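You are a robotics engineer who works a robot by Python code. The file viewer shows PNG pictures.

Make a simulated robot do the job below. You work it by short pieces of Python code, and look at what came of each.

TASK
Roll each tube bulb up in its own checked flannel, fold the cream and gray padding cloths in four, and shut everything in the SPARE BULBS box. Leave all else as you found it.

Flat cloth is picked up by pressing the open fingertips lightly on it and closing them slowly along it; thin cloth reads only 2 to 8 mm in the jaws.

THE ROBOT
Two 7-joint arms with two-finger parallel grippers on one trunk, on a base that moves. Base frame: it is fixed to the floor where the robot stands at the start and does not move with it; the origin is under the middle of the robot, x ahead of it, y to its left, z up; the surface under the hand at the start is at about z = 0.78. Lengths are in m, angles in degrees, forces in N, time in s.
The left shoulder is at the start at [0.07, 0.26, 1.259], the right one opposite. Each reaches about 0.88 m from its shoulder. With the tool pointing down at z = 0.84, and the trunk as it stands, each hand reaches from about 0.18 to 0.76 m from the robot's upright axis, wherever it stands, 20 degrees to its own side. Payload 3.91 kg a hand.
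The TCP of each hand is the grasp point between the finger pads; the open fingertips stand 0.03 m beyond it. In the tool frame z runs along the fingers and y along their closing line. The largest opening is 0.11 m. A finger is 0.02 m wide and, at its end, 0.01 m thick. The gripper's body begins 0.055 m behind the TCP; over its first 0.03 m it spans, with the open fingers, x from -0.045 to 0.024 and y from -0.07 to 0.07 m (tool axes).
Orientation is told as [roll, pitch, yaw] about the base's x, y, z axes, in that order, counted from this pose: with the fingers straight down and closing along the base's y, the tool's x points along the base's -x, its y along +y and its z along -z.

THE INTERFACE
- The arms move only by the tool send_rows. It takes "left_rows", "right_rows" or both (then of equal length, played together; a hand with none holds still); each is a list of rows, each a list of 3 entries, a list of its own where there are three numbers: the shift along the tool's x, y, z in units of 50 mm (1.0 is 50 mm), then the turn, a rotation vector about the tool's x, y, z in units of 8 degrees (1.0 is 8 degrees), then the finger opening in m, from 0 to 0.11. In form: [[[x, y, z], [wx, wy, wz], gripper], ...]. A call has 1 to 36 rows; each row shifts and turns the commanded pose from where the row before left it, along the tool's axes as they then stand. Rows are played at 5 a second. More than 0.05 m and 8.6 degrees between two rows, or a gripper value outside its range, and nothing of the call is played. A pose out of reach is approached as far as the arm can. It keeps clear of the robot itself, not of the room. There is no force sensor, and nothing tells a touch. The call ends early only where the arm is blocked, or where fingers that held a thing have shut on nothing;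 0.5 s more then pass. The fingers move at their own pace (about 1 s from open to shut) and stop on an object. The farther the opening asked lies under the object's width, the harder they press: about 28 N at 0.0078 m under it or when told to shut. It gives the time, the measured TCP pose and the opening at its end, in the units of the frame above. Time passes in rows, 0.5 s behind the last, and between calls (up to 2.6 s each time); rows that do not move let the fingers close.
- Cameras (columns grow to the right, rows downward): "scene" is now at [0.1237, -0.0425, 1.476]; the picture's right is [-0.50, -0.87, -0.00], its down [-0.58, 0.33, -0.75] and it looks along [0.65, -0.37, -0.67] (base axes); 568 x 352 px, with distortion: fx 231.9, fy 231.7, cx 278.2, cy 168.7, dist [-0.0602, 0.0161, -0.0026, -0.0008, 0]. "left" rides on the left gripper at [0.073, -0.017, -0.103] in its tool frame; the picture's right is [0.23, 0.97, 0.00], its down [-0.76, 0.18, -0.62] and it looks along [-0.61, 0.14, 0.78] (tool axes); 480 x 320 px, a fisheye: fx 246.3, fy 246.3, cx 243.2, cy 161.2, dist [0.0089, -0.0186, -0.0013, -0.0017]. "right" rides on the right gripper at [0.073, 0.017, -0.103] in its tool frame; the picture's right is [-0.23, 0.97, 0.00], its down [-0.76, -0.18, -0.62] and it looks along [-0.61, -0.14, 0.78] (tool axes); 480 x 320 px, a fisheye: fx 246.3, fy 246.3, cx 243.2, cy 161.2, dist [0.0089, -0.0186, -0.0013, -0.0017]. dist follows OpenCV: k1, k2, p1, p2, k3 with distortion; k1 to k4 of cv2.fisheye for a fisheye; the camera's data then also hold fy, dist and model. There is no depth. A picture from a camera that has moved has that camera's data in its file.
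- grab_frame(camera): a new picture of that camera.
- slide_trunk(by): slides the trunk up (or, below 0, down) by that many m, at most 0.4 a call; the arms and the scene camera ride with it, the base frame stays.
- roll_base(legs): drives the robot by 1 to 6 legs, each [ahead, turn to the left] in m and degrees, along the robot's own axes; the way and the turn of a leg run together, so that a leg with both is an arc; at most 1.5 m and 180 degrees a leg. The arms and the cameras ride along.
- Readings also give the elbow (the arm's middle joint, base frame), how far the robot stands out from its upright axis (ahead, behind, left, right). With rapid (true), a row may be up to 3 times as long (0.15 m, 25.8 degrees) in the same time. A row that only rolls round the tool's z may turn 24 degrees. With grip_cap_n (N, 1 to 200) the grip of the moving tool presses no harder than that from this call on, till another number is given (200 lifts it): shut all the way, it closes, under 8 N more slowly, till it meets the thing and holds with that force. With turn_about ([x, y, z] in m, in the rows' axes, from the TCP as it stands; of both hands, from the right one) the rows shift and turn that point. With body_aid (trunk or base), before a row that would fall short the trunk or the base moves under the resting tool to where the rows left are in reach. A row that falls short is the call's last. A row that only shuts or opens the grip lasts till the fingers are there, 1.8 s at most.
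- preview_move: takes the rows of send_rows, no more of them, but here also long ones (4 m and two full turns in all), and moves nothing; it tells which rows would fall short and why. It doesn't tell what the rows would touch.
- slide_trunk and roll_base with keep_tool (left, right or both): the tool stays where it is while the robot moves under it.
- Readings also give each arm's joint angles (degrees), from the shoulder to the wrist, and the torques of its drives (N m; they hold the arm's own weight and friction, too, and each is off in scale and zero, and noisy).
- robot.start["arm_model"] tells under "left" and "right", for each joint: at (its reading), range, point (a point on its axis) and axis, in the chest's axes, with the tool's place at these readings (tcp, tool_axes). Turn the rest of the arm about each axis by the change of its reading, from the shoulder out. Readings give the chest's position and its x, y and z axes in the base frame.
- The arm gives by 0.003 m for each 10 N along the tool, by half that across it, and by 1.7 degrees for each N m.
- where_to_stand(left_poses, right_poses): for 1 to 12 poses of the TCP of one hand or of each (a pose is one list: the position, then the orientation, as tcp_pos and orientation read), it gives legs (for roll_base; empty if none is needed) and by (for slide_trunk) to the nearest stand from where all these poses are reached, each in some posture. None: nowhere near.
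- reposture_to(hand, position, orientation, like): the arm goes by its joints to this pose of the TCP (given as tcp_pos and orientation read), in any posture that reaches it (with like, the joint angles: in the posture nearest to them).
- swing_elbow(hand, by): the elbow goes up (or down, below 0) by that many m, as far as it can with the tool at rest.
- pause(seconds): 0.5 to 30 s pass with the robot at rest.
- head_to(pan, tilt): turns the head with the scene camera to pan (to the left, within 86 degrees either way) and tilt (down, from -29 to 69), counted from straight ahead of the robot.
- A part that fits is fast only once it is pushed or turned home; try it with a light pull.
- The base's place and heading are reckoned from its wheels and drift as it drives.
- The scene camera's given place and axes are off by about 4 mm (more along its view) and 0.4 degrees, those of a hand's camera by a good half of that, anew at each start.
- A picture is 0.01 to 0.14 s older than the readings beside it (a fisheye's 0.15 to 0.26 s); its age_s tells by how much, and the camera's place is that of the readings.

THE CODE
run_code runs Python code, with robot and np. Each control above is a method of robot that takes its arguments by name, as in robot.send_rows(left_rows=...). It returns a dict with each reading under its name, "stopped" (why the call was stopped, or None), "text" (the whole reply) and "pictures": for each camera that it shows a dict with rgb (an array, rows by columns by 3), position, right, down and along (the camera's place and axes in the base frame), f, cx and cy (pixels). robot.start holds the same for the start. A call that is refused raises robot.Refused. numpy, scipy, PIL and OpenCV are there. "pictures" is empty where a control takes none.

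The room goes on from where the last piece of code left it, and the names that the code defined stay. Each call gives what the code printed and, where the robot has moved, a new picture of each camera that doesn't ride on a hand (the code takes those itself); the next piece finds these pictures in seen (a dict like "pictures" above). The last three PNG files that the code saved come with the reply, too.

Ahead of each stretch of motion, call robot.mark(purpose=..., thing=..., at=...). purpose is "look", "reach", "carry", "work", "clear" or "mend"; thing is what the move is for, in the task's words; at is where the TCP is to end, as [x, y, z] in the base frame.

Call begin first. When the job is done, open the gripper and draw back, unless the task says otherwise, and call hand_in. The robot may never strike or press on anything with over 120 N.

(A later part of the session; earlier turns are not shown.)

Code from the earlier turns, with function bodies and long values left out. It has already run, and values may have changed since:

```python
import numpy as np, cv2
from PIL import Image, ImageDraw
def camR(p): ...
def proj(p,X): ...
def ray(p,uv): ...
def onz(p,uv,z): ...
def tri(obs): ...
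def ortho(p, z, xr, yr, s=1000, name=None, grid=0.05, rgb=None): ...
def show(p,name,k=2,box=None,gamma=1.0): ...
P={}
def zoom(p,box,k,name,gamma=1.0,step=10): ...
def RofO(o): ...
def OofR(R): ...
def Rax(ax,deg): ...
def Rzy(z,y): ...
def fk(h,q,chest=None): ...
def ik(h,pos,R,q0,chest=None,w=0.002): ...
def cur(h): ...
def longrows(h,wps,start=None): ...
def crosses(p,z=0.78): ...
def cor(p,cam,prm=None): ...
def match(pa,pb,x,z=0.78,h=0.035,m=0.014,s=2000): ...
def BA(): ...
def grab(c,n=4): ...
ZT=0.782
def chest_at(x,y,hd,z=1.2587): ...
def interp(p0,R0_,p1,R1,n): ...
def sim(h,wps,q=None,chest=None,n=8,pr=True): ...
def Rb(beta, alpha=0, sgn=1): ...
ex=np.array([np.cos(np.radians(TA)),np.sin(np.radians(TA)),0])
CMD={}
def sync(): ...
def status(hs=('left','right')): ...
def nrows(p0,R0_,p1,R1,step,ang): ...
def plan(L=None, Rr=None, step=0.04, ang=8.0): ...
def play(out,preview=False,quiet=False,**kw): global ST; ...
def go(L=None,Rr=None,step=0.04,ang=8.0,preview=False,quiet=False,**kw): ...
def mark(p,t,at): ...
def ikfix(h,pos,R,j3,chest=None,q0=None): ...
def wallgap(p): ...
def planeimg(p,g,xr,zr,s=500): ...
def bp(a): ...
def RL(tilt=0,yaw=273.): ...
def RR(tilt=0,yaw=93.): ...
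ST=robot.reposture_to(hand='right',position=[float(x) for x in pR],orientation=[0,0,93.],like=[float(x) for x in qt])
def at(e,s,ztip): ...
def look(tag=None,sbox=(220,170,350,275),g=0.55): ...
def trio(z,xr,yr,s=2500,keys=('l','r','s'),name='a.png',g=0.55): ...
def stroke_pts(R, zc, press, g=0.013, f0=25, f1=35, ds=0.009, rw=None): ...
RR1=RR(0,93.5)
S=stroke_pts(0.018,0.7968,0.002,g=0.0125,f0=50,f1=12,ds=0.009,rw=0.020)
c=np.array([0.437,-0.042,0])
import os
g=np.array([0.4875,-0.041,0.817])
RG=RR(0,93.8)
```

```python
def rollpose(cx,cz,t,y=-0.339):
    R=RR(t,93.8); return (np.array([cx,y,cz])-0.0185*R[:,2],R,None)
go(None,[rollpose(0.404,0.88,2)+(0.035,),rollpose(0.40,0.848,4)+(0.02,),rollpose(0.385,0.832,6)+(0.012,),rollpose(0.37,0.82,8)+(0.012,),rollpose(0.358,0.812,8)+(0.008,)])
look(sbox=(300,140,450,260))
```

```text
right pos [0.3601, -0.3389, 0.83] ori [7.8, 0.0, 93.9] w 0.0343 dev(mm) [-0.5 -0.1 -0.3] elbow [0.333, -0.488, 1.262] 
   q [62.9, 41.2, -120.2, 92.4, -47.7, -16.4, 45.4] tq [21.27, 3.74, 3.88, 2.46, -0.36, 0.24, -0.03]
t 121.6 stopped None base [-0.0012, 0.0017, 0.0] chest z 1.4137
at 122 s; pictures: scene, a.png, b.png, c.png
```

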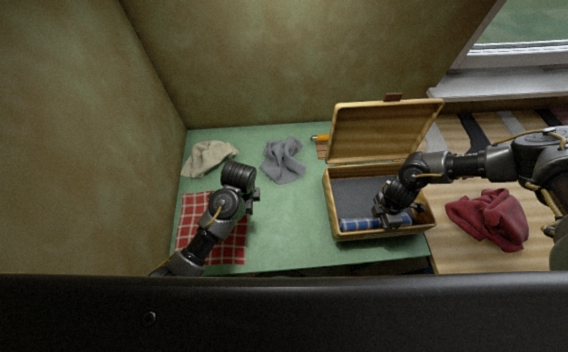

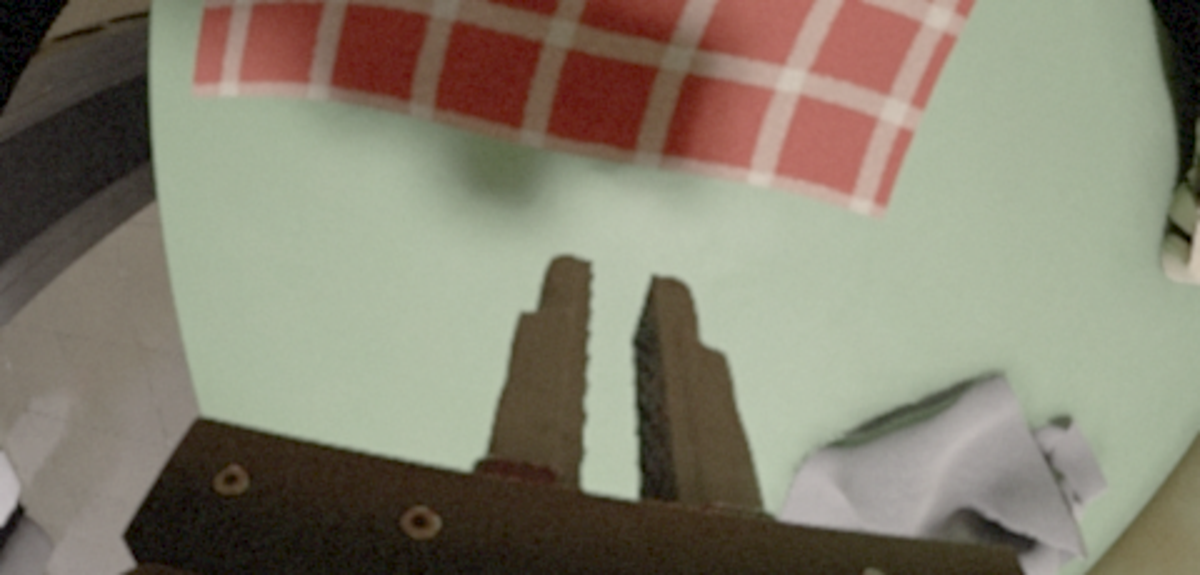

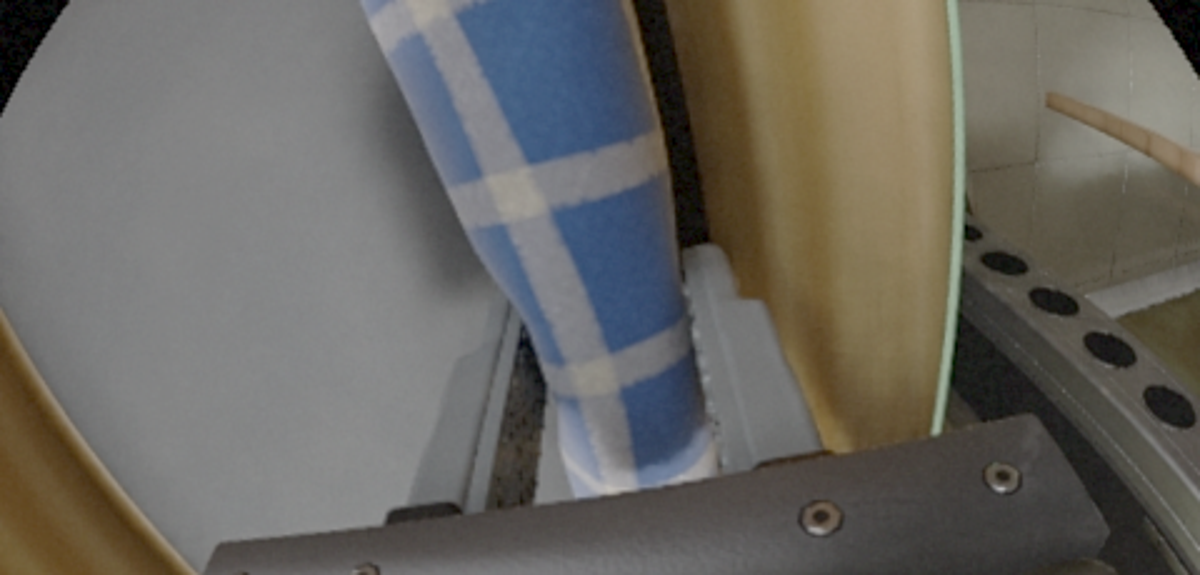

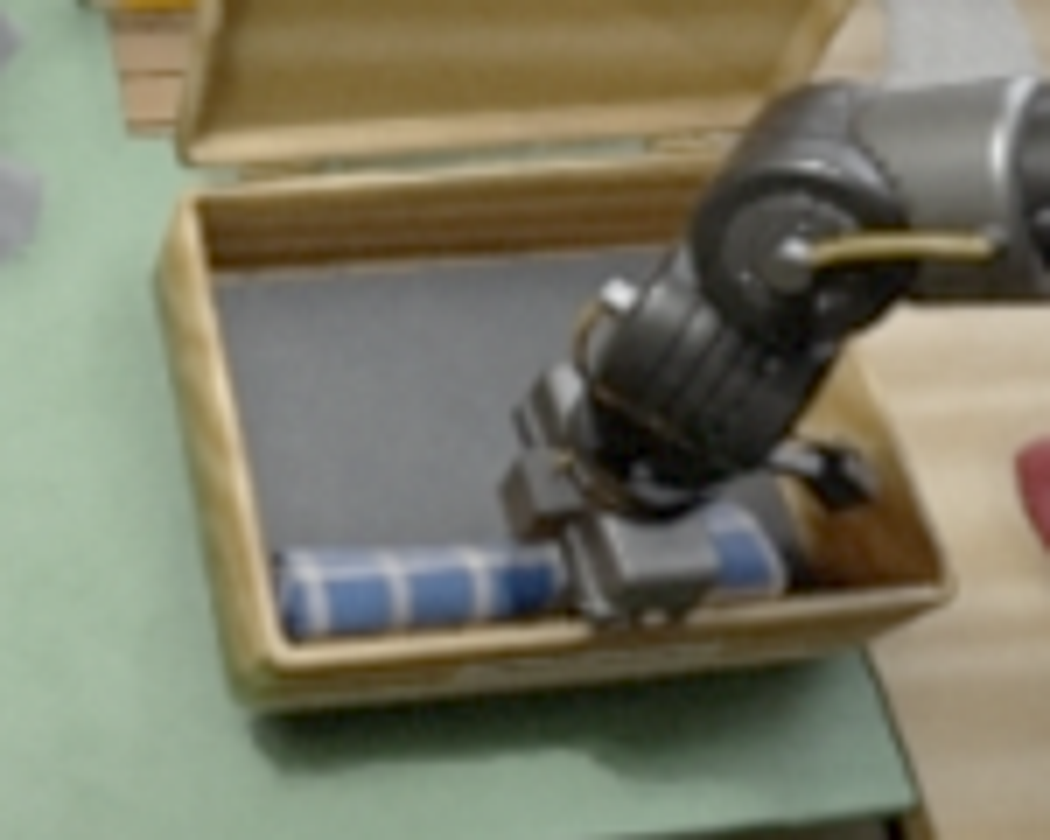

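```python
go(None,[rollpose(0.357,0.808,8)+(2,)])
```

```text
right pos [0.3589, -0.3389, 0.8266] ori [7.8, 0.0, 93.9] w 0.0343 dev(mm) [-0.7 -0.1  0.3] elbow [0.333, -0.488, 1.26] 
   q [62.4, 41.0, -120.2, 91.9, -47.4, -16.4, 45.1] tq [22.09, 3.52, 3.84, 2.37, -0.26, 0.21, 0.02]
t 122.5 stopped None base [-0.0012, 0.0017, 0.0] chest z 1.4137
at 123 s; pictures: scene
```

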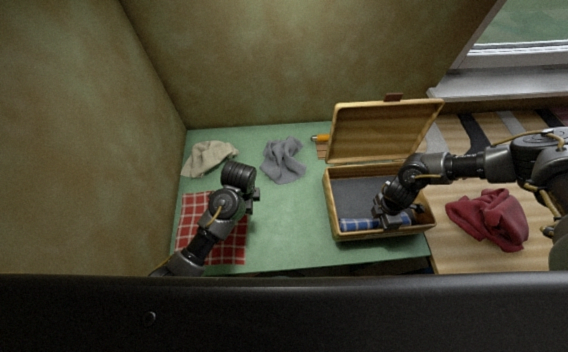

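```python
p0,Rr_=CMD['right']
mark('clear','blue roll with the white bulb',(0.375,-0.339,0.93))
go(None,[(p0+[0.0065,0,0.0005],None,0.05,2),(p0+[0.0075,0,0.002],None,0.05,1),(p0+[0.011,0,0.035],None,0.05,0.018),((0.378,-0.339,0.94),RR(0,93.8),0.06,0.04)])
look(sbox=(300,140,450,260))
W=[((0.37,-0.05,0.94),RR(0,94),0.1),((0.365,0.135,0.86),RR(0,94),0.1),((0.365,0.135,0.81),RR(0,94),0.1),((0.385,-0.14,0.81),RR(0,94),0.1)]
go([((0.56,0.24,0.92),RL(-25,272),0.03),None,None,None],W,preview=True)
q=sim('left',[((0.56,0.24,0.92),RL(-25,272),0)])
q=sim('right',W)
```

```text
right pos [0.3769, -0.3388, 0.94] ori [0.0, 0.0, 93.9] w 0.0595 dev(mm) [-1.1  0.2  0. ] elbow [0.325, -0.53, 1.334] 
   q [75.9, 49.7, -119.2, 113.3, -55.4, -23.3, 55.0] tq [21.18, 2.99, 4.63, 2.85, -0.15, 0.04, 0.08]
t 124.9 stopped None base [-0.0012, 0.0017, 0.0] chest z 1.4138
23 rows: right hand would fall short: row 14, 15, 16 (row 14: the arm would meet the robot's body; short by 0.021 m and 0.0 degrees; another posture of the arm reaches the last pose; with body_aid the robot looks for a place from which the rows are in reach)
[0.56 0.24 0.92] q [ 12.   3.  -9.  93.   6. -79. -84.] elbow [0.175 0.275 1.049] j5 [0.405 0.239 1.074] maxy 0.27 err 0.000 0.0
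[ 0.37 -0.05  0.94] q [  72.    5. -113.  102.  -70.  -22.   93.] elbow [ 0.429 -0.262  1.288] j5 [ 0.399 -0.046  1.202] maxy -0.05 err 0.000 0.0
[0.365 0.135 0.86 ] q [ 51. -22. -96.  48. -71. -33.  62.] elbow [ 0.33  -0.089  1.196] j5 [0.404 0.118 1.115] maxy 0.13 err 0.000 0.0
[0.365 0.135 0.81 ] q [ 39. -22. -77.  36. -58. -50.  33.] elbow [ 0.288 -0.09   1.153] j5 [0.401 0.088 1.05 ] maxy 0.13 err 0.000 0.0
[ 0.385 -0.14   0.81 ] q [ 35.  20. -71.  81. -73. -49.  40.] elbow [ 0.288 -0.359  1.119] j5 [ 0.426 -0.182  1.051] maxy 0.10 err 0.000 0.0
at 125 s; pictures: scene, a.png, b.png, c.png
```

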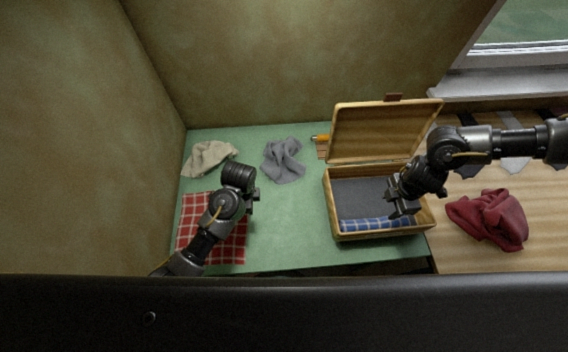

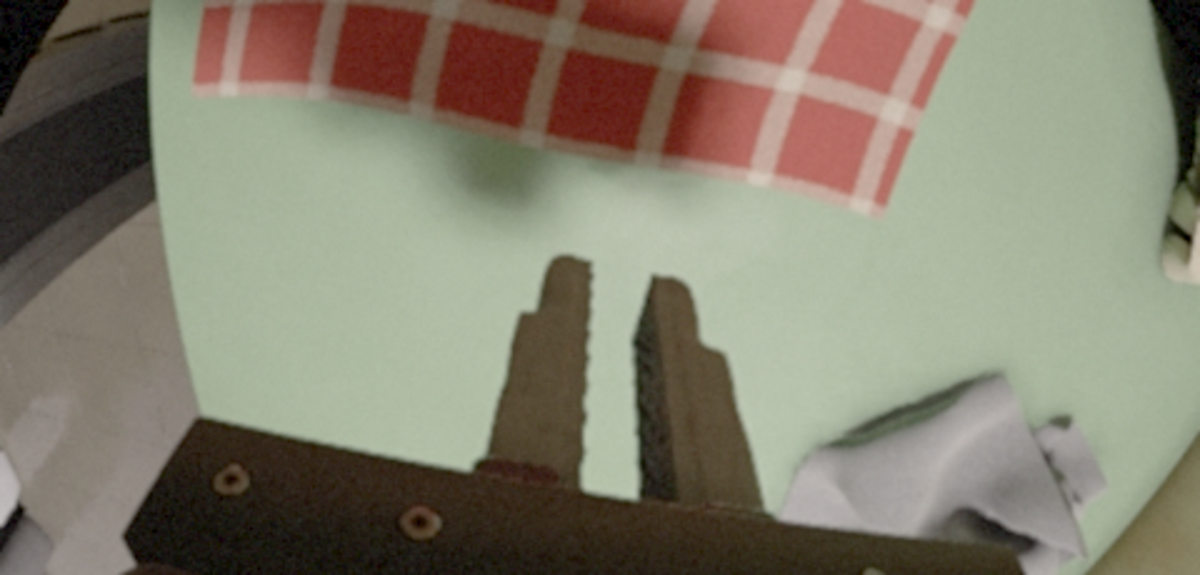

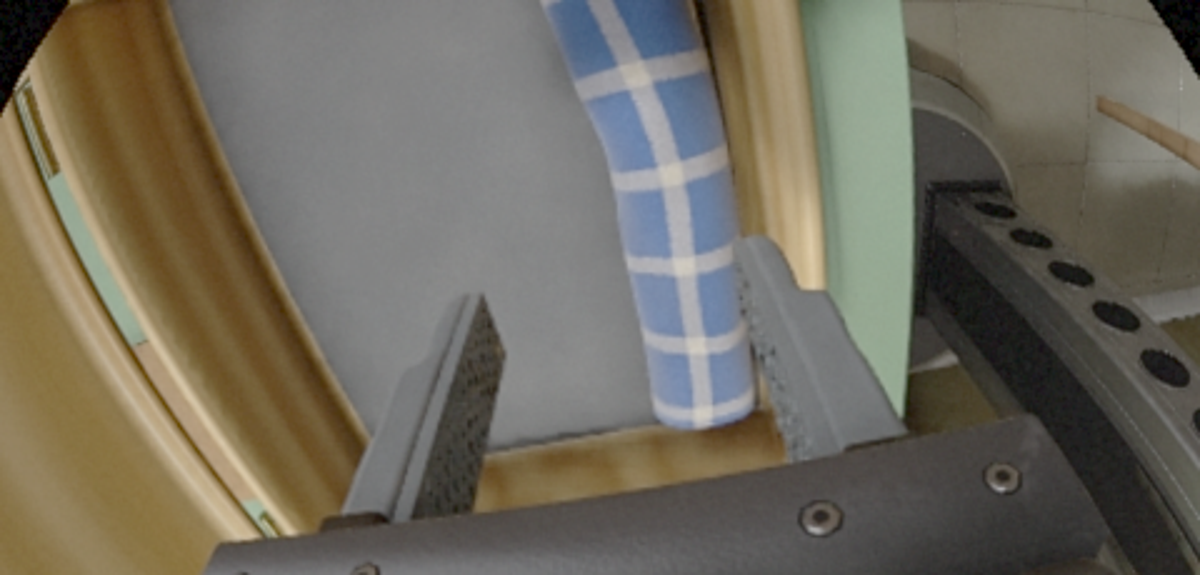

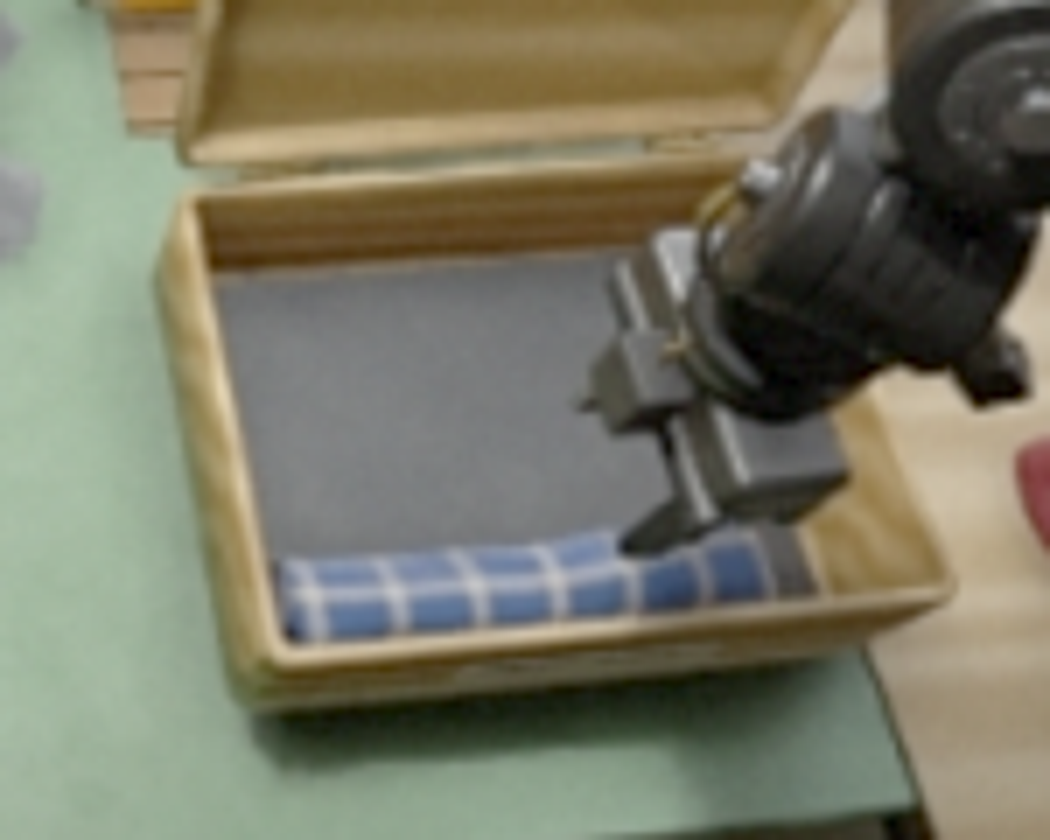

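```python
for z in [0.2,0.3,0.4]:
    print(z,onz(P['r9'],[(363,13),(362,82)],z).round(3).tolist(),onz(P['l9'],[(125,5),(121,47)],z).round(3).tolist(), 'rim',onz(P['r9'],[(335,122)],z).round(3).tolist(),onz(P['l9'],[(150,91)],z).round(3).tolist())
def arc_end(a,t):
    t=np.radians(t); return a*np.sin(t)/t,a*(1-np.cos(t))/t
ql=np.array(ST['left_joint angles'])
for a,t,beta in [(0.10,-30,20),(0.12,-28,20),(0.10,-30,28)]:
    bx,by=arc_end(a,t); ch=chest_at(bx,by,t,1.414); print('arc',a,t,beta,round(bx,3),round(by,3))
    Ro=Rb(beta,3,-1); q=sim('left',[((0.56,0.22,0.93),RL(-20,272),0)],pr=False)
    print(fk('left',q,ch)[0])
    q=sim('left',[((0.725,-0.15,0.9),Ro,0),((0.736,-0.196,0.829),Ro,0),((0.7,-0.03,0.9),Ro,0),((0.52,-0.03,0.9),Ro,0)],q=q,chest=ch)
    q=sim('left',[((0.52,-0.03,0.9),Ro,0),((0.34,-0.02,0.825),Ro,0)],q=q)
W=[((0.37,-0.05,0.94),Rax(ex,8)@RR(0,94),0.1),((0.365,0.135,0.86),Rax(ex,18)@RR(0,94),0.1),((0.365,0.135,0.81),Rax(ex,18)@RR(0,94),0.1),((0.385,-0.14,0.81),RR(0,94),0.1)]
print(W[1][1][:,2])
go([((0.56,0.22,0.93),RL(-20,272),0.03),None,None,None],W,preview=True)
```

```text
0.2 [[-0.086, -0.103, 0.2], [-0.08, 0.125, 0.2]] [[-0.086, 0.011, 0.2], [-0.083, -0.123, 0.2]] rim [[0.015, 0.267, 0.2]] [[0.03, -0.257, 0.2]]
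0.3 [[-0.038, -0.114, 0.3], [-0.033, 0.082, 0.3]] [[-0.04, 0.024, 0.3], [-0.038, -0.092, 0.3]] rim [[0.048, 0.204, 0.3]] [[0.06, -0.207, 0.3]]
0.4 [[0.01, -0.126, 0.4], [0.014, 0.039, 0.4]] [[0.006, 0.036, 0.4], [0.008, -0.061, 0.4]] rim [[0.082, 0.14, 0.4]] [[0.09, -0.157, 0.4]]
arc 0.1 -30 20 0.095 -0.026
[ 0.69  -0.116  0.93 ]
[ 0.725 -0.15   0.9  ] q [ 26. -13.  18.  71.  11. -83. -80.] elbow [0.415 0.005 1.095] j5 [ 0.634 -0.076  1.079] maxy 0.09 err 0.000 0.0
[ 0.736 -0.196  0.829] q [ 36. -11.  22.  41.   8. -62. -78.] elbow [ 0.463 -0.01   1.127] j5 [ 0.652 -0.11   1.033] maxy 0.00 err 0.000 0.0
[ 0.7  -0.03  0.9 ] q [ 18. -12.  31.  88.   3. -93. -88.] elbow [0.375 0.039 1.067] j5 [0.609 0.029 1.069] maxy 0.04 err 0.000 0.0
[ 0.52 -0.03  0.9 ] q [ -9. -22.  16. 116.  12. -93. -90.] elbow [0.198 0.062 1.059] j5 [0.429 0.027 1.07 ] maxy 0.06 err 0.000 0.0
[ 0.52 -0.03  0.9 ] q [ 18. -22.  -8.  72.   0. -84. -74.] elbow [0.206 0.115 1.091] j5 [0.431 0.052 1.074] maxy 0.23 err 0.000 0.0
[ 0.34  -0.02   0.825] q [-10. -16. -19.  91.   1. -76. -72.] elbow [0.037 0.147 1.053] j5 [0.252 0.066 1.009] maxy 0.15 err 0.000 0.0
arc 0.12 -28 20 0.115 -0.029
[ 0.713 -0.099  0.93 ]
[ 0.725 -0.15   0.9  ] q [ 24. -14.  14.  73.  12. -84. -80.] elbow [0.416 0.009 1.09 ] j5 [ 0.634 -0.075  1.078] maxy 0.10 err 0.000 0.0
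[ 0.736 -0.196  0.829] q [ 33. -14.  19.  45.   8. -63. -77.] elbow [ 0.46  -0.009  1.119] j5 [ 0.651 -0.111  1.031] maxy 0.01 err 0.000 0.0
[ 0.7  -0.03  0.9 ] q [ 16. -14.  28.  91.   4. -93. -88.] elbow [0.375 0.042 1.064] j5 [0.609 0.03  1.069] maxy 0.04 err 0.000 0.0
[ 0.52 -0.03  0.9 ] q [-12. -22.  13. 117.  11. -92. -89.] elbow [0.198 0.069 1.062] j5 [0.429 0.029 1.071] maxy 0.07 err 0.000 0.0
[ 0.52 -0.03  0.9 ] q [ 18. -22.  -8.  72.   0. -84. -74.] elbow [0.206 0.115 1.091] j5 [0.431 0.052 1.074] maxy 0.21 err 0.000 0.0
[ 0.34  -0.02   0.825] q [-10. -16. -19.  91.   1. -76. -72.] elbow [0.037 0.147 1.053] j5 [0.252 0.067 1.009] maxy 0.15 err 0.000 0.0
arc 0.1 -30 28 0.095 -0.026
[ 0.69  -0.116  0.93 ]
[ 0.725 -0.15   0.9  ] q [ 28. -17.  32.  73.   5. -82. -87.] elbow [ 0.404 -0.015  1.101] j5 [ 0.632 -0.058  1.072] maxy 0.09 err 0.000 0.0
[ 0.736 -0.196  0.829] q [ 35. -14.  35.  44.   3. -61. -86.] elbow [ 0.453 -0.014  1.124] j5 [ 0.65  -0.09   1.024] maxy -0.01 err 0.000 0.0
[ 0.7  -0.03  0.9 ] q [ 23. -18.  47.  88.  -4. -93. -95.] elbow [0.379 0.003 1.083] j5 [0.609 0.044 1.063] maxy 0.06 err 0.000 0.0
[ 0.52 -0.03  0.9 ] q [  -4.  -22.   15.  113.   61.  -97. -136.] elbow [0.226 0.045 1.059] j5 [0.455 0.001 1.083] maxy 0.06 err 0.000 0.0
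[ 0.52 -0.03  0.9 ] q [ 20. -19.   4.  68. -45. -79. -40.] elbow [0.223 0.138 1.089] j5 [0.453 0.113 1.051] maxy 0.25 err 0.009 0.0
[ 0.34  -0.02   0.825] q [ -7. -13. -10.  88. -41. -70. -39.] elbow [0.052 0.172 1.045] j5 [0.275 0.127 0.987] maxy 0.17 err 0.000 0.0
[-0.023  0.308 -0.951]
23 rows: every row is in reach
at 125 s; pictures: scene
```

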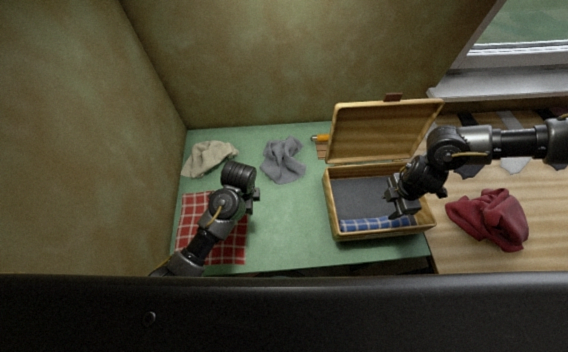

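```python
def tiltR(b,yaw=94.): return Rax(ex,b)@RR(0,yaw)
def tipz(R): return 0.03*abs(R[2,2])+0.01*abs(R[2,0])
ZC=0.7812
Ra=tiltR(18); a0=np.array([0.363,0.147,ZC+tipz(Ra)-0.0015])
mark('reach','red checked flannel',a0)
go([((0.56,0.22,0.93),RL(-20,272),0.05),None,None,None],[((0.37,-0.10,0.945),tiltR(6),0.1),((0.363,0.13,0.865),Ra,0.1),(a0+[0,0,0.01],Ra,0.1,0.025),(a0,Ra,0.1,2)])
print(wallgap(ST['left_elbow']))
look(sbox=(160,150,340,275))
```

```text
left pos [0.5595, 0.2201, 0.93] ori [20.0, 0.8, -87.8] w 0.0499 dev(mm) [-0.5  0.1  0. ] elbow [0.193, 0.268, 1.056] 
   q [14.4, 2.2, -11.9, 91.6, 6.9, -86.0, -83.2] tq [14.25, -0.62, 0.47, 6.91, 0.03, 0.27, 0.11]
right pos [0.3614, 0.147, 0.8126] ori [0.0, -18.1, 94.2] w 0.1001 dev(mm) [-1.6  0.   1.3] elbow [0.347, -0.137, 1.185] 
   q [52.3, -14.6, -114.4, 56.7, -41.0, -15.7, 62.8] tq [19.82, -3.52, 3.61, 2.08, 0.17, 0.35, -0.02]
t 128.8 stopped None base [-0.0012, 0.0017, 0.0] chest z 1.415
0.10166799999999998
at 129 s; pictures: scene, a.png, b.png, c.png
```

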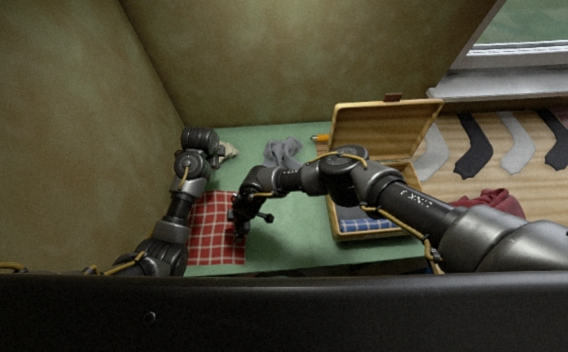

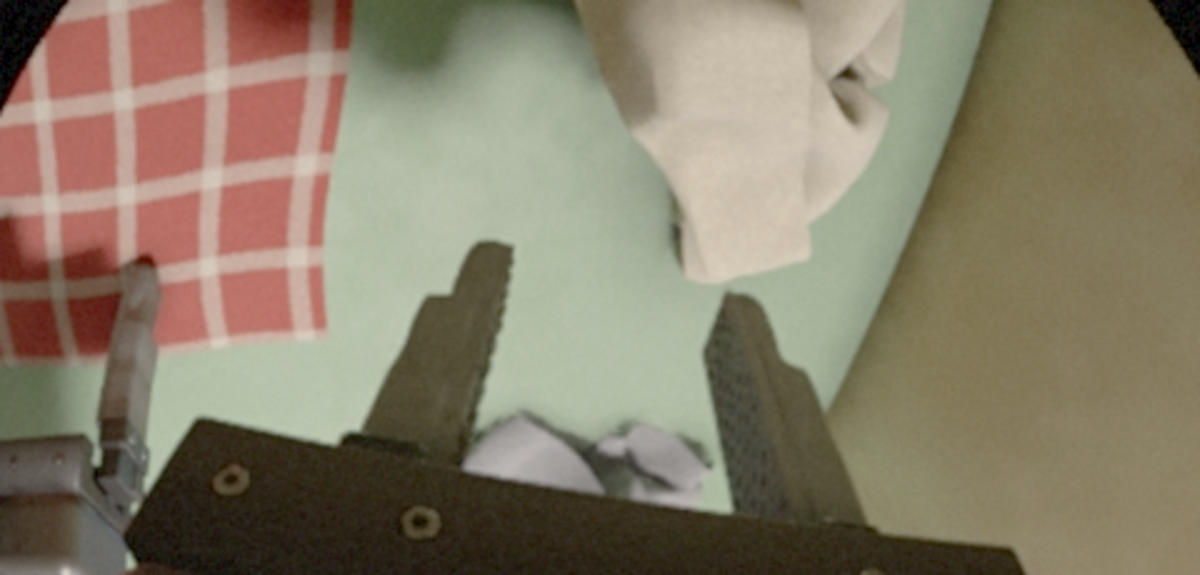

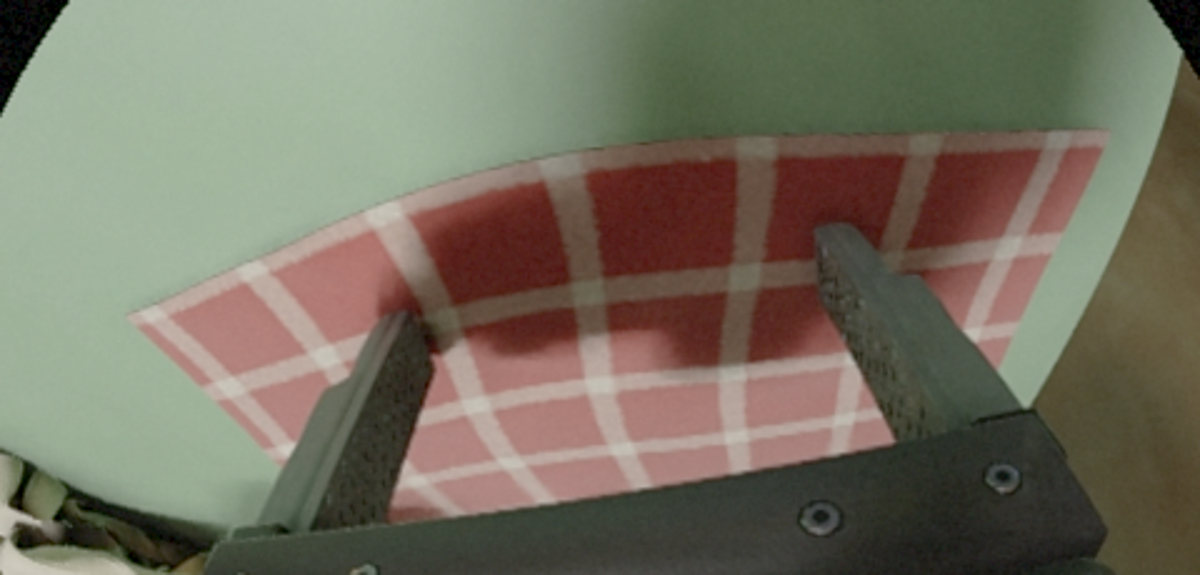

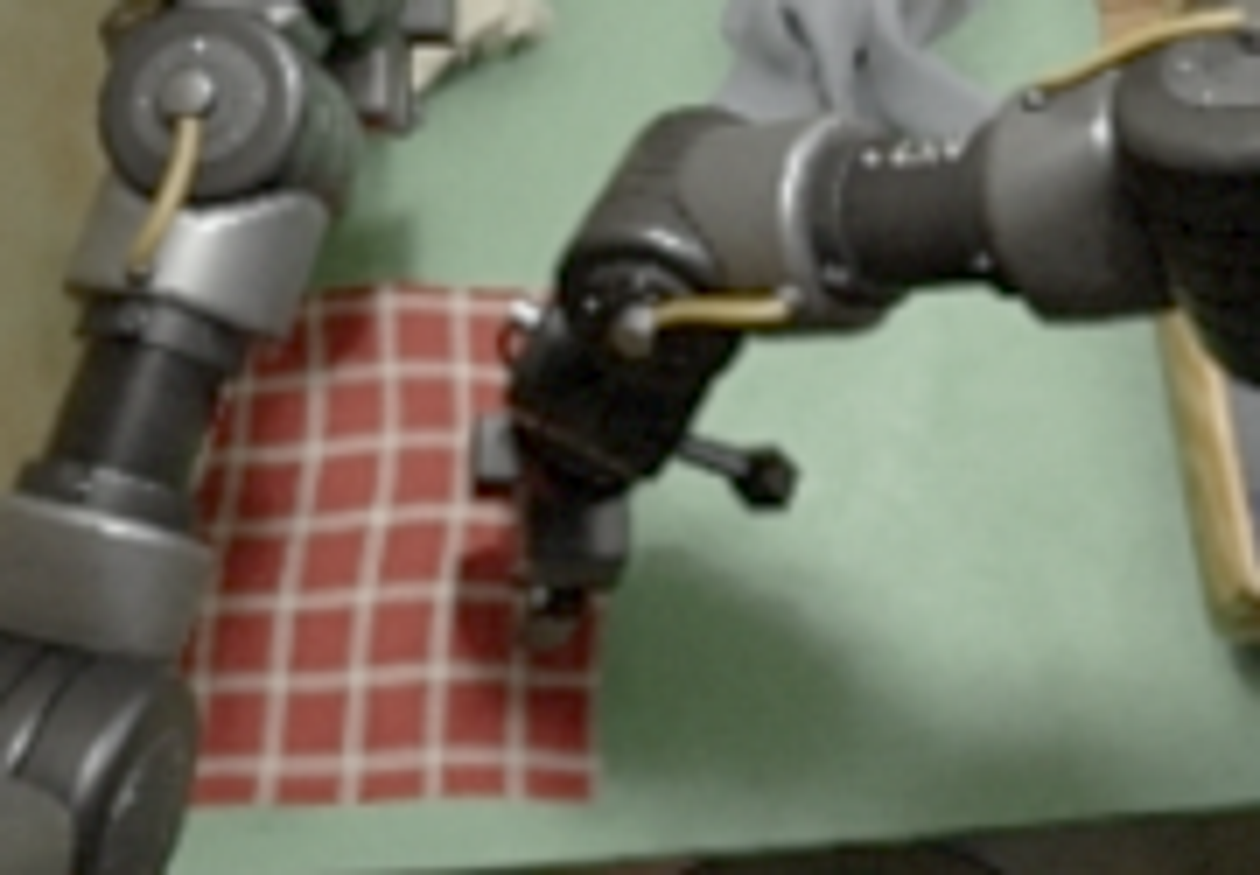

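```python
W=[]
for t in np.linspace(0,1,13)[1:]:
    R=tiltR(18-18*t); s=t*t*(3-2*t)*0.5+t*0.5
    tip=np.array([0.363+0.016*s,0.156-0.282*s,0]); p=tip-0.03*R[:,2]; p[2]=ZC+tipz(R)-0.0016; W.append((p,R,0.1,1))
mark('carry','red checked flannel',W[-1][0])
go(None,W)
mark('clear','red checked flannel',(0.36,-0.25,0.98))
go(None,[(W[-1][0]+[0,0,0.025],None,0.1,1),((0.375,-0.135,0.93),None,0.06),((0.36,-0.25,0.98),None,0.03)],quiet=True)
P['s']=grab('scene'); ortho(P['s'],ZT,(0.18,0.6),(-0.25,0.2),s=2000,name='a.png',grid=0.02)
```

```text
right pos [0.3775, -0.1245, 0.8111] ori [0.0, -0.2, 94.2] w 0.1001 dev(mm) [-1.5  1.5  1.5] elbow [0.392, -0.316, 1.22] 
   q [61.2, 12.5, -122.0, 86.2, -49.5, -25.5, 68.3] tq [21.65, 1.62, 2.54, 2.18, -0.49, -0.05, 0.0]
t 131.6 stopped None base [-0.0012, 0.0017, 0.0] chest z 1.4145
at 136 s; pictures: scene, a.png
```

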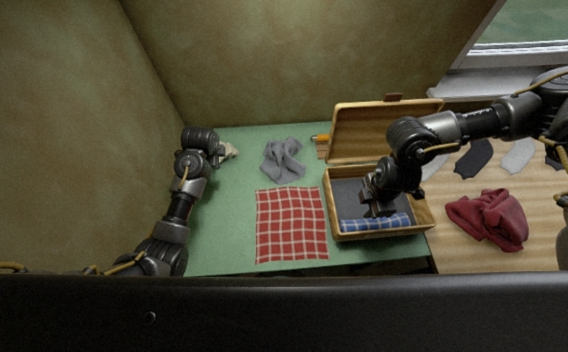

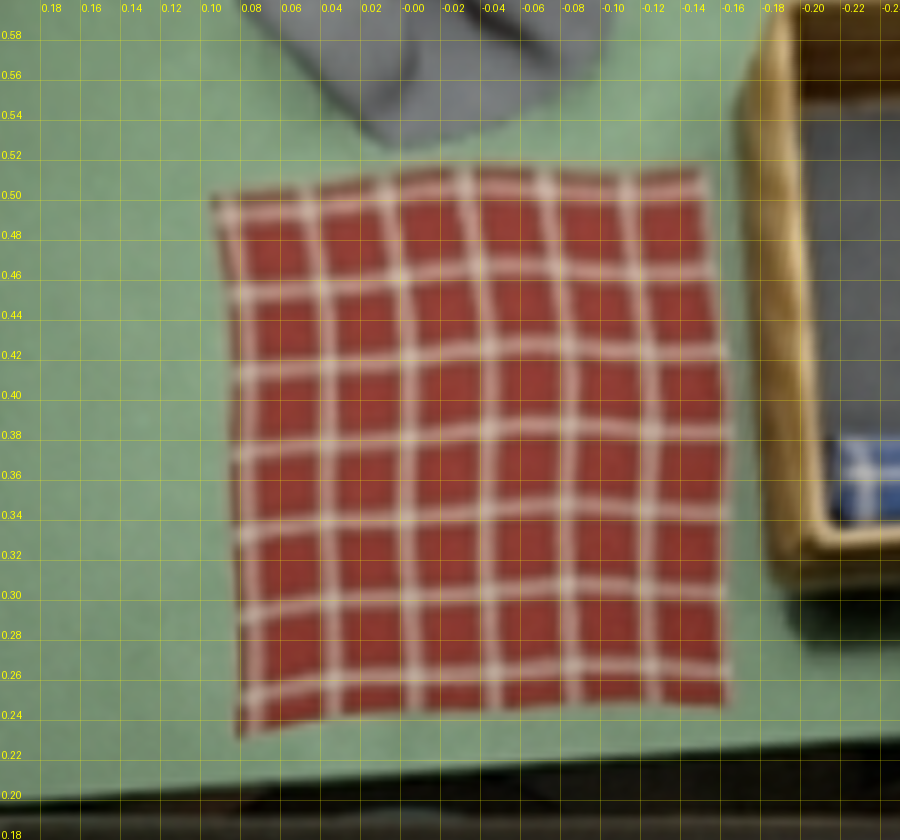

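```python
mark('reach','orange tube bulb',(0.736,-0.19,0.829))
ST=robot.roll_base(legs=[[0.125,-26]]); sync(); status()
Ro=Rb(24,2,-1)
Go=np.array([0.7365,-0.192,0.829])
W=[(Go-0.07*Ro[:,2],Ro,0.052),(Go,Ro,0.052,0.017)]
go(W,preview=True); q=sim('left',W)
go(W+[(Go+[0,0.005,0.035],None,None),((0.70,-0.03,0.9),None,None),((0.55,-0.02,0.9),None,None),((0.48,-0.10,0.95),None,None)],preview=True)
P['l']=grab('left',6); show(P['l'],'a.png',gamma=0.7)
ortho(P['l'],0.803,(0.6,0.84),(-0.36,0.04),s=2500,name='b.png',grid=0.02)
```

```text
left pos [0.7184, -0.0774, 0.9305] ori [20.0, 0.8, -114.1] w 0.0499 dev(mm) [0. 0. 0.] elbow [0.412, 0.128, 1.056] 
   q [14.5, 2.2, -11.9, 91.7, 6.9, -86.2, -83.1] tq [14.05, -1.0, 1.27, 7.04, -0.09, 0.21, 0.01]
right pos [0.3291, -0.4091, 0.9802] ori [-0.2, 0.1, 67.7] w 0.0312 dev(mm) [0. 0. 0.] elbow [0.259, -0.612, 1.345] 
   q [80.2, 36.5, -119.2, 124.1, -64.1, -25.7, 79.9] tq [23.42, 1.5, 4.82, 3.33, -0.09, 0.11, 0.05]
t 138.7 stopped None base [0.1176, -0.0269, -26.3] chest z 1.4143
10 rows: every row is in reach
[ 0.732 -0.164  0.893] q [ 27. -17.  20.  67.   7. -79. -80.] elbow [0.425 0.    1.103] j5 [ 0.644 -0.075  1.072] maxy 0.11 err 0.000 0.0
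[ 0.736 -0.192  0.829] q [ 33. -15.  23.  44.   5. -62. -79.] elbow [ 0.462 -0.002  1.123] j5 [ 0.655 -0.094  1.028] maxy -0.00 err 0.000 0.0
23 rows: every row is in reach
at 139 s; pictures: scene, a.png, b.png
```

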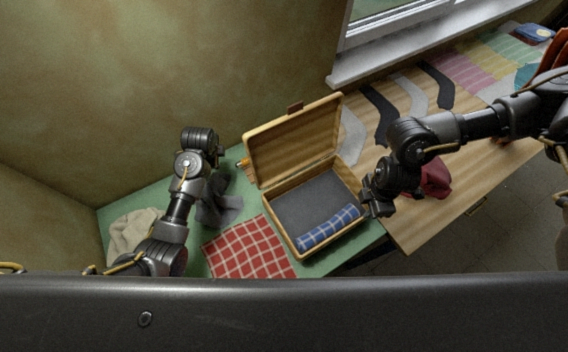

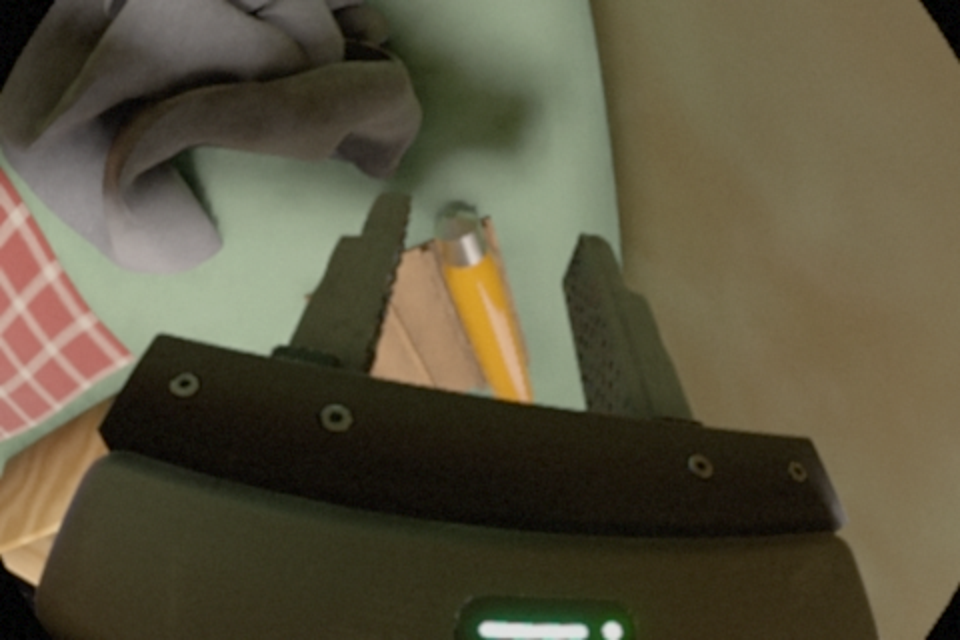

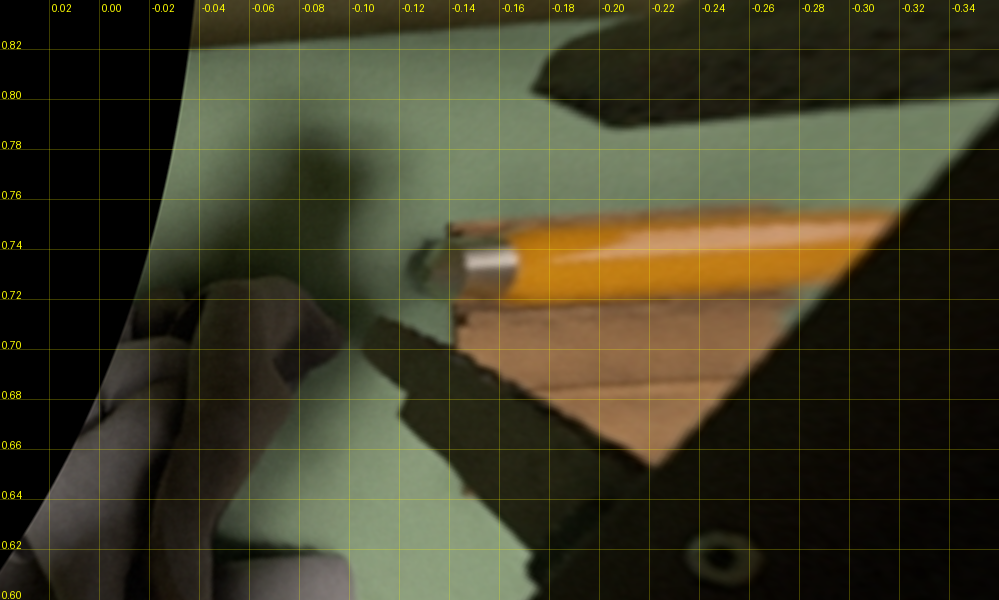

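```python
Go=np.array([0.735,-0.193,0.8288])
go([(Go-0.06*Ro[:,2],Ro,0.052),(Go,Ro,0.052,0.017)])
P['l']=grab('left'); show(P['l'],'a.png',gamma=0.7)
if np.linalg.norm(cur('left')[0]-Go)<0.003:
    go([(None,None,0.0,1)],grip_cap_n=9)
P['l']=grab('left'); show(P['l'],'b.png',gamma=0.7)
```

```text
left pos [0.7355, -0.193, 0.8284] ori [2.3, -23.9, -86.9] w 0.0528 dev(mm) [ 0.5  0.  -0.4] elbow [0.489, 0.045, 1.114] 
   q [32.8, -5.3, 4.6, 40.7, -24.6, -57.4, -39.4] tq [19.25, -2.19, -0.24, 6.17, -0.48, 0.17, 0.08]
t 141.9 stopped None base [0.1176, -0.0268, -26.3] chest z 1.4145
left pos [0.7354, -0.1933, 0.8283] ori [2.2, -23.8, -86.9] w 0.0312 dev(mm) [ 0.4 -0.3 -0.5] elbow [0.49, 0.045, 1.115] 
   q [32.9, -5.3, 4.5, 40.4, -24.5, -57.3, -39.4] tq [20.25, -2.67, 0.02, 5.96, -0.49, 0.35, 0.05]
t 144.0 stopped None base [0.1176, -0.0268, -26.3] chest z 1.4145
at 144 s; pictures: scene, a.png, b.png
```

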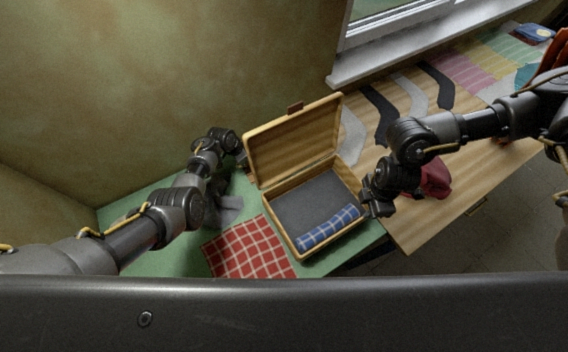

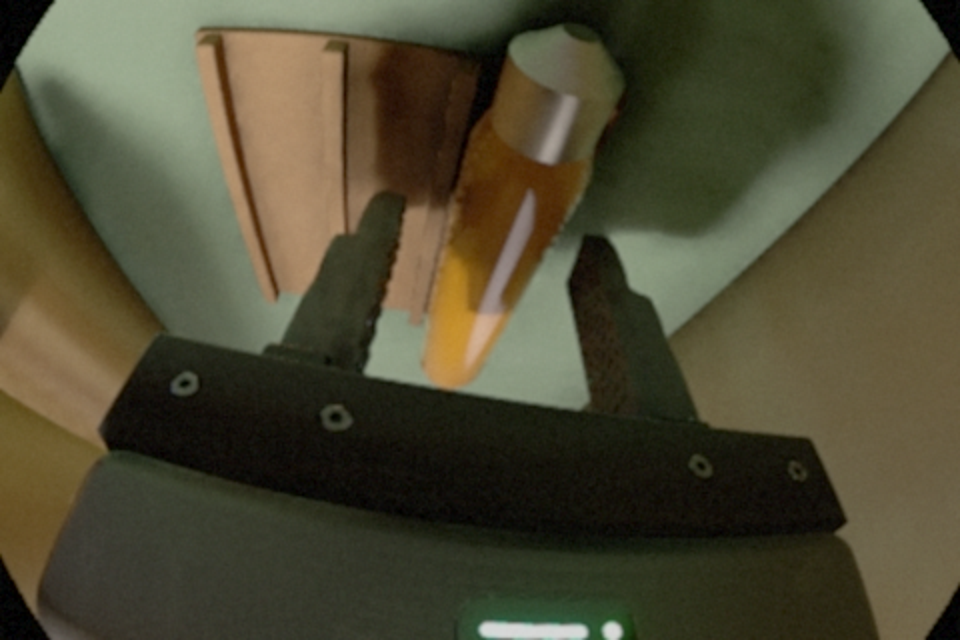

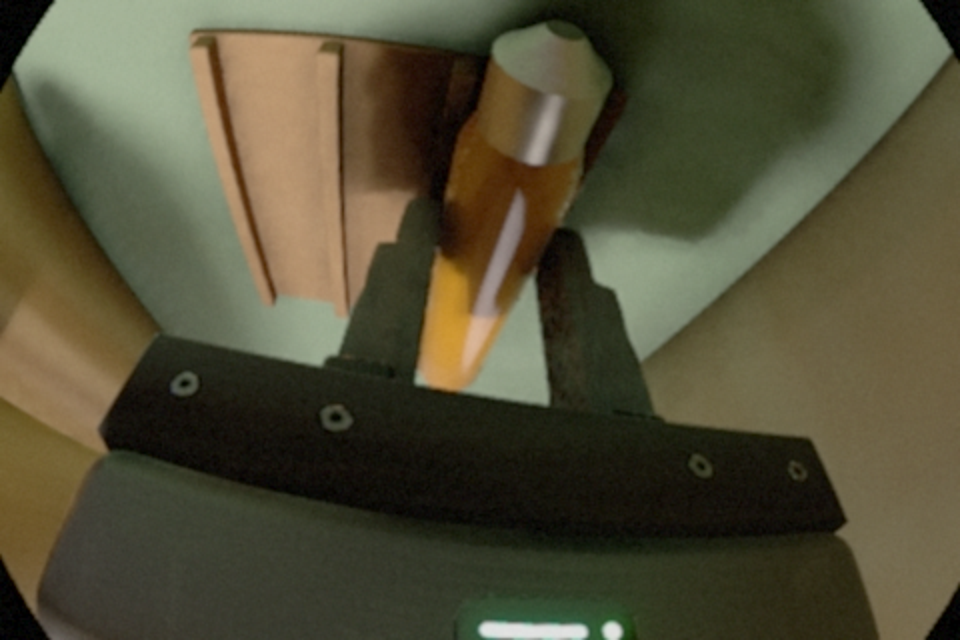

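```python
mark('carry','orange tube bulb',(0.336,-0.005,0.823))
go([(Go+[0,0.005,0.035],None,None,0.018),((0.72,-0.10,0.89),None,None,0.035),((0.67,-0.02,0.895),None,None,0.035),((0.56,-0.005,0.895),None,None,0.04),((0.47,-0.0,0.885),None,None,0.04)])
print(wallgap(ST['left_elbow']))
ST=robot.roll_base(legs=[[-0.125,26.3]],keep_tool='left'); print(ST['stopped']); CMD['right']=cur('right'); status(); print(wallgap(ST['left_elbow']))
P['l']=grab('left'); show(P['l'],'a.png',gamma=0.7)
```

```text
STOPPED stopped in row 14 (left hand): the arm was blocked; the commanded pose is now the measured one
time: 148.4
left_tcp_pos: [0.5389, -0.0046, 0.892]
left_orientation: [2.1, -23.9, -86.8]
left_width: 0.0312
left_joint angles: [8.6, 37.2, -35.1, 111.5, -63.3, -45.3, 49.9]
left_joint torques: [9.8, 6.91, 4.87, 5.17, 0.47, 0.38, 0.05]
left_elbow: [0.456, 0.337, 1.109]
right_tcp_pos: [0.3296, -0.4095, 0.9798]
right_orientation: [-0.1, 0.1, 67.7]
right_width: 0.0312
right_joint angles: [80.2, 36.5, -119.2, 124.1, -64.1, -25.7, 79.9]
right_joint torques: [23.24, 1.66, 4.39, 3.04, -0.16, 0.12, 0.03]
right_elbow: [0.259, -0.612, 1.345]
left joints allow a turn about the tool's z of: [230.0, -130.0]
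left pos [0.5389, -0.0046, 0.892] ori [2.1, -23.9, -86.8] w 0.0312 dev(mm) [68.9 -4.6  7. ] elbow [0.456, 0.337, 1.109] 
   q [8.6, 37.2, -35.1, 111.5, -63.3, -45.3, 49.9] tq [9.8, 6.91, 4.87, 5.17, 0.47, 0.38, 0.05]
t 148.4 stopped stopped in row 14 (left hand): the arm was blocked; the commanded pose is now the measured one base [0.1176, -0.0268, -26.3] chest z 1.4139
0.05265599999999998
stopped in leg 1: the robot was blocked; the commanded pose is now the measured one
left pos [0.5403, 0.0013, 0.8944] ori [2.4, -24.1, -85.7] w 0.0312 dev(mm) [1.4 5.9 2.4] elbow [0.43, 0.331, 1.103] 
   q [16.4, 31.9, -37.7, 104.3, -67.1, -44.3, 48.3] tq [9.18, 6.33, 5.26, 5.22, 0.54, 0.32, -0.01]
right pos [0.351, -0.3707, 0.98] ori [-0.1, -0.2, 74.4] w 0.0312 dev(mm) [0. 0. 0.] elbow [0.297, -0.58, 1.343] 
   q [80.0, 34.9, -118.1, 122.8, -64.6, -24.7, 78.9] tq [22.59, 1.04, 4.44, 2.68, -0.2, 0.08, 0.06]
t 151.3 stopped stopped in leg 1: the robot was blocked; the commanded pose is now the measured one base [0.0955, -0.0133, -20.7] chest z 1.414
0.05667999999999995
at 151 s; pictures: scene, a.png
```

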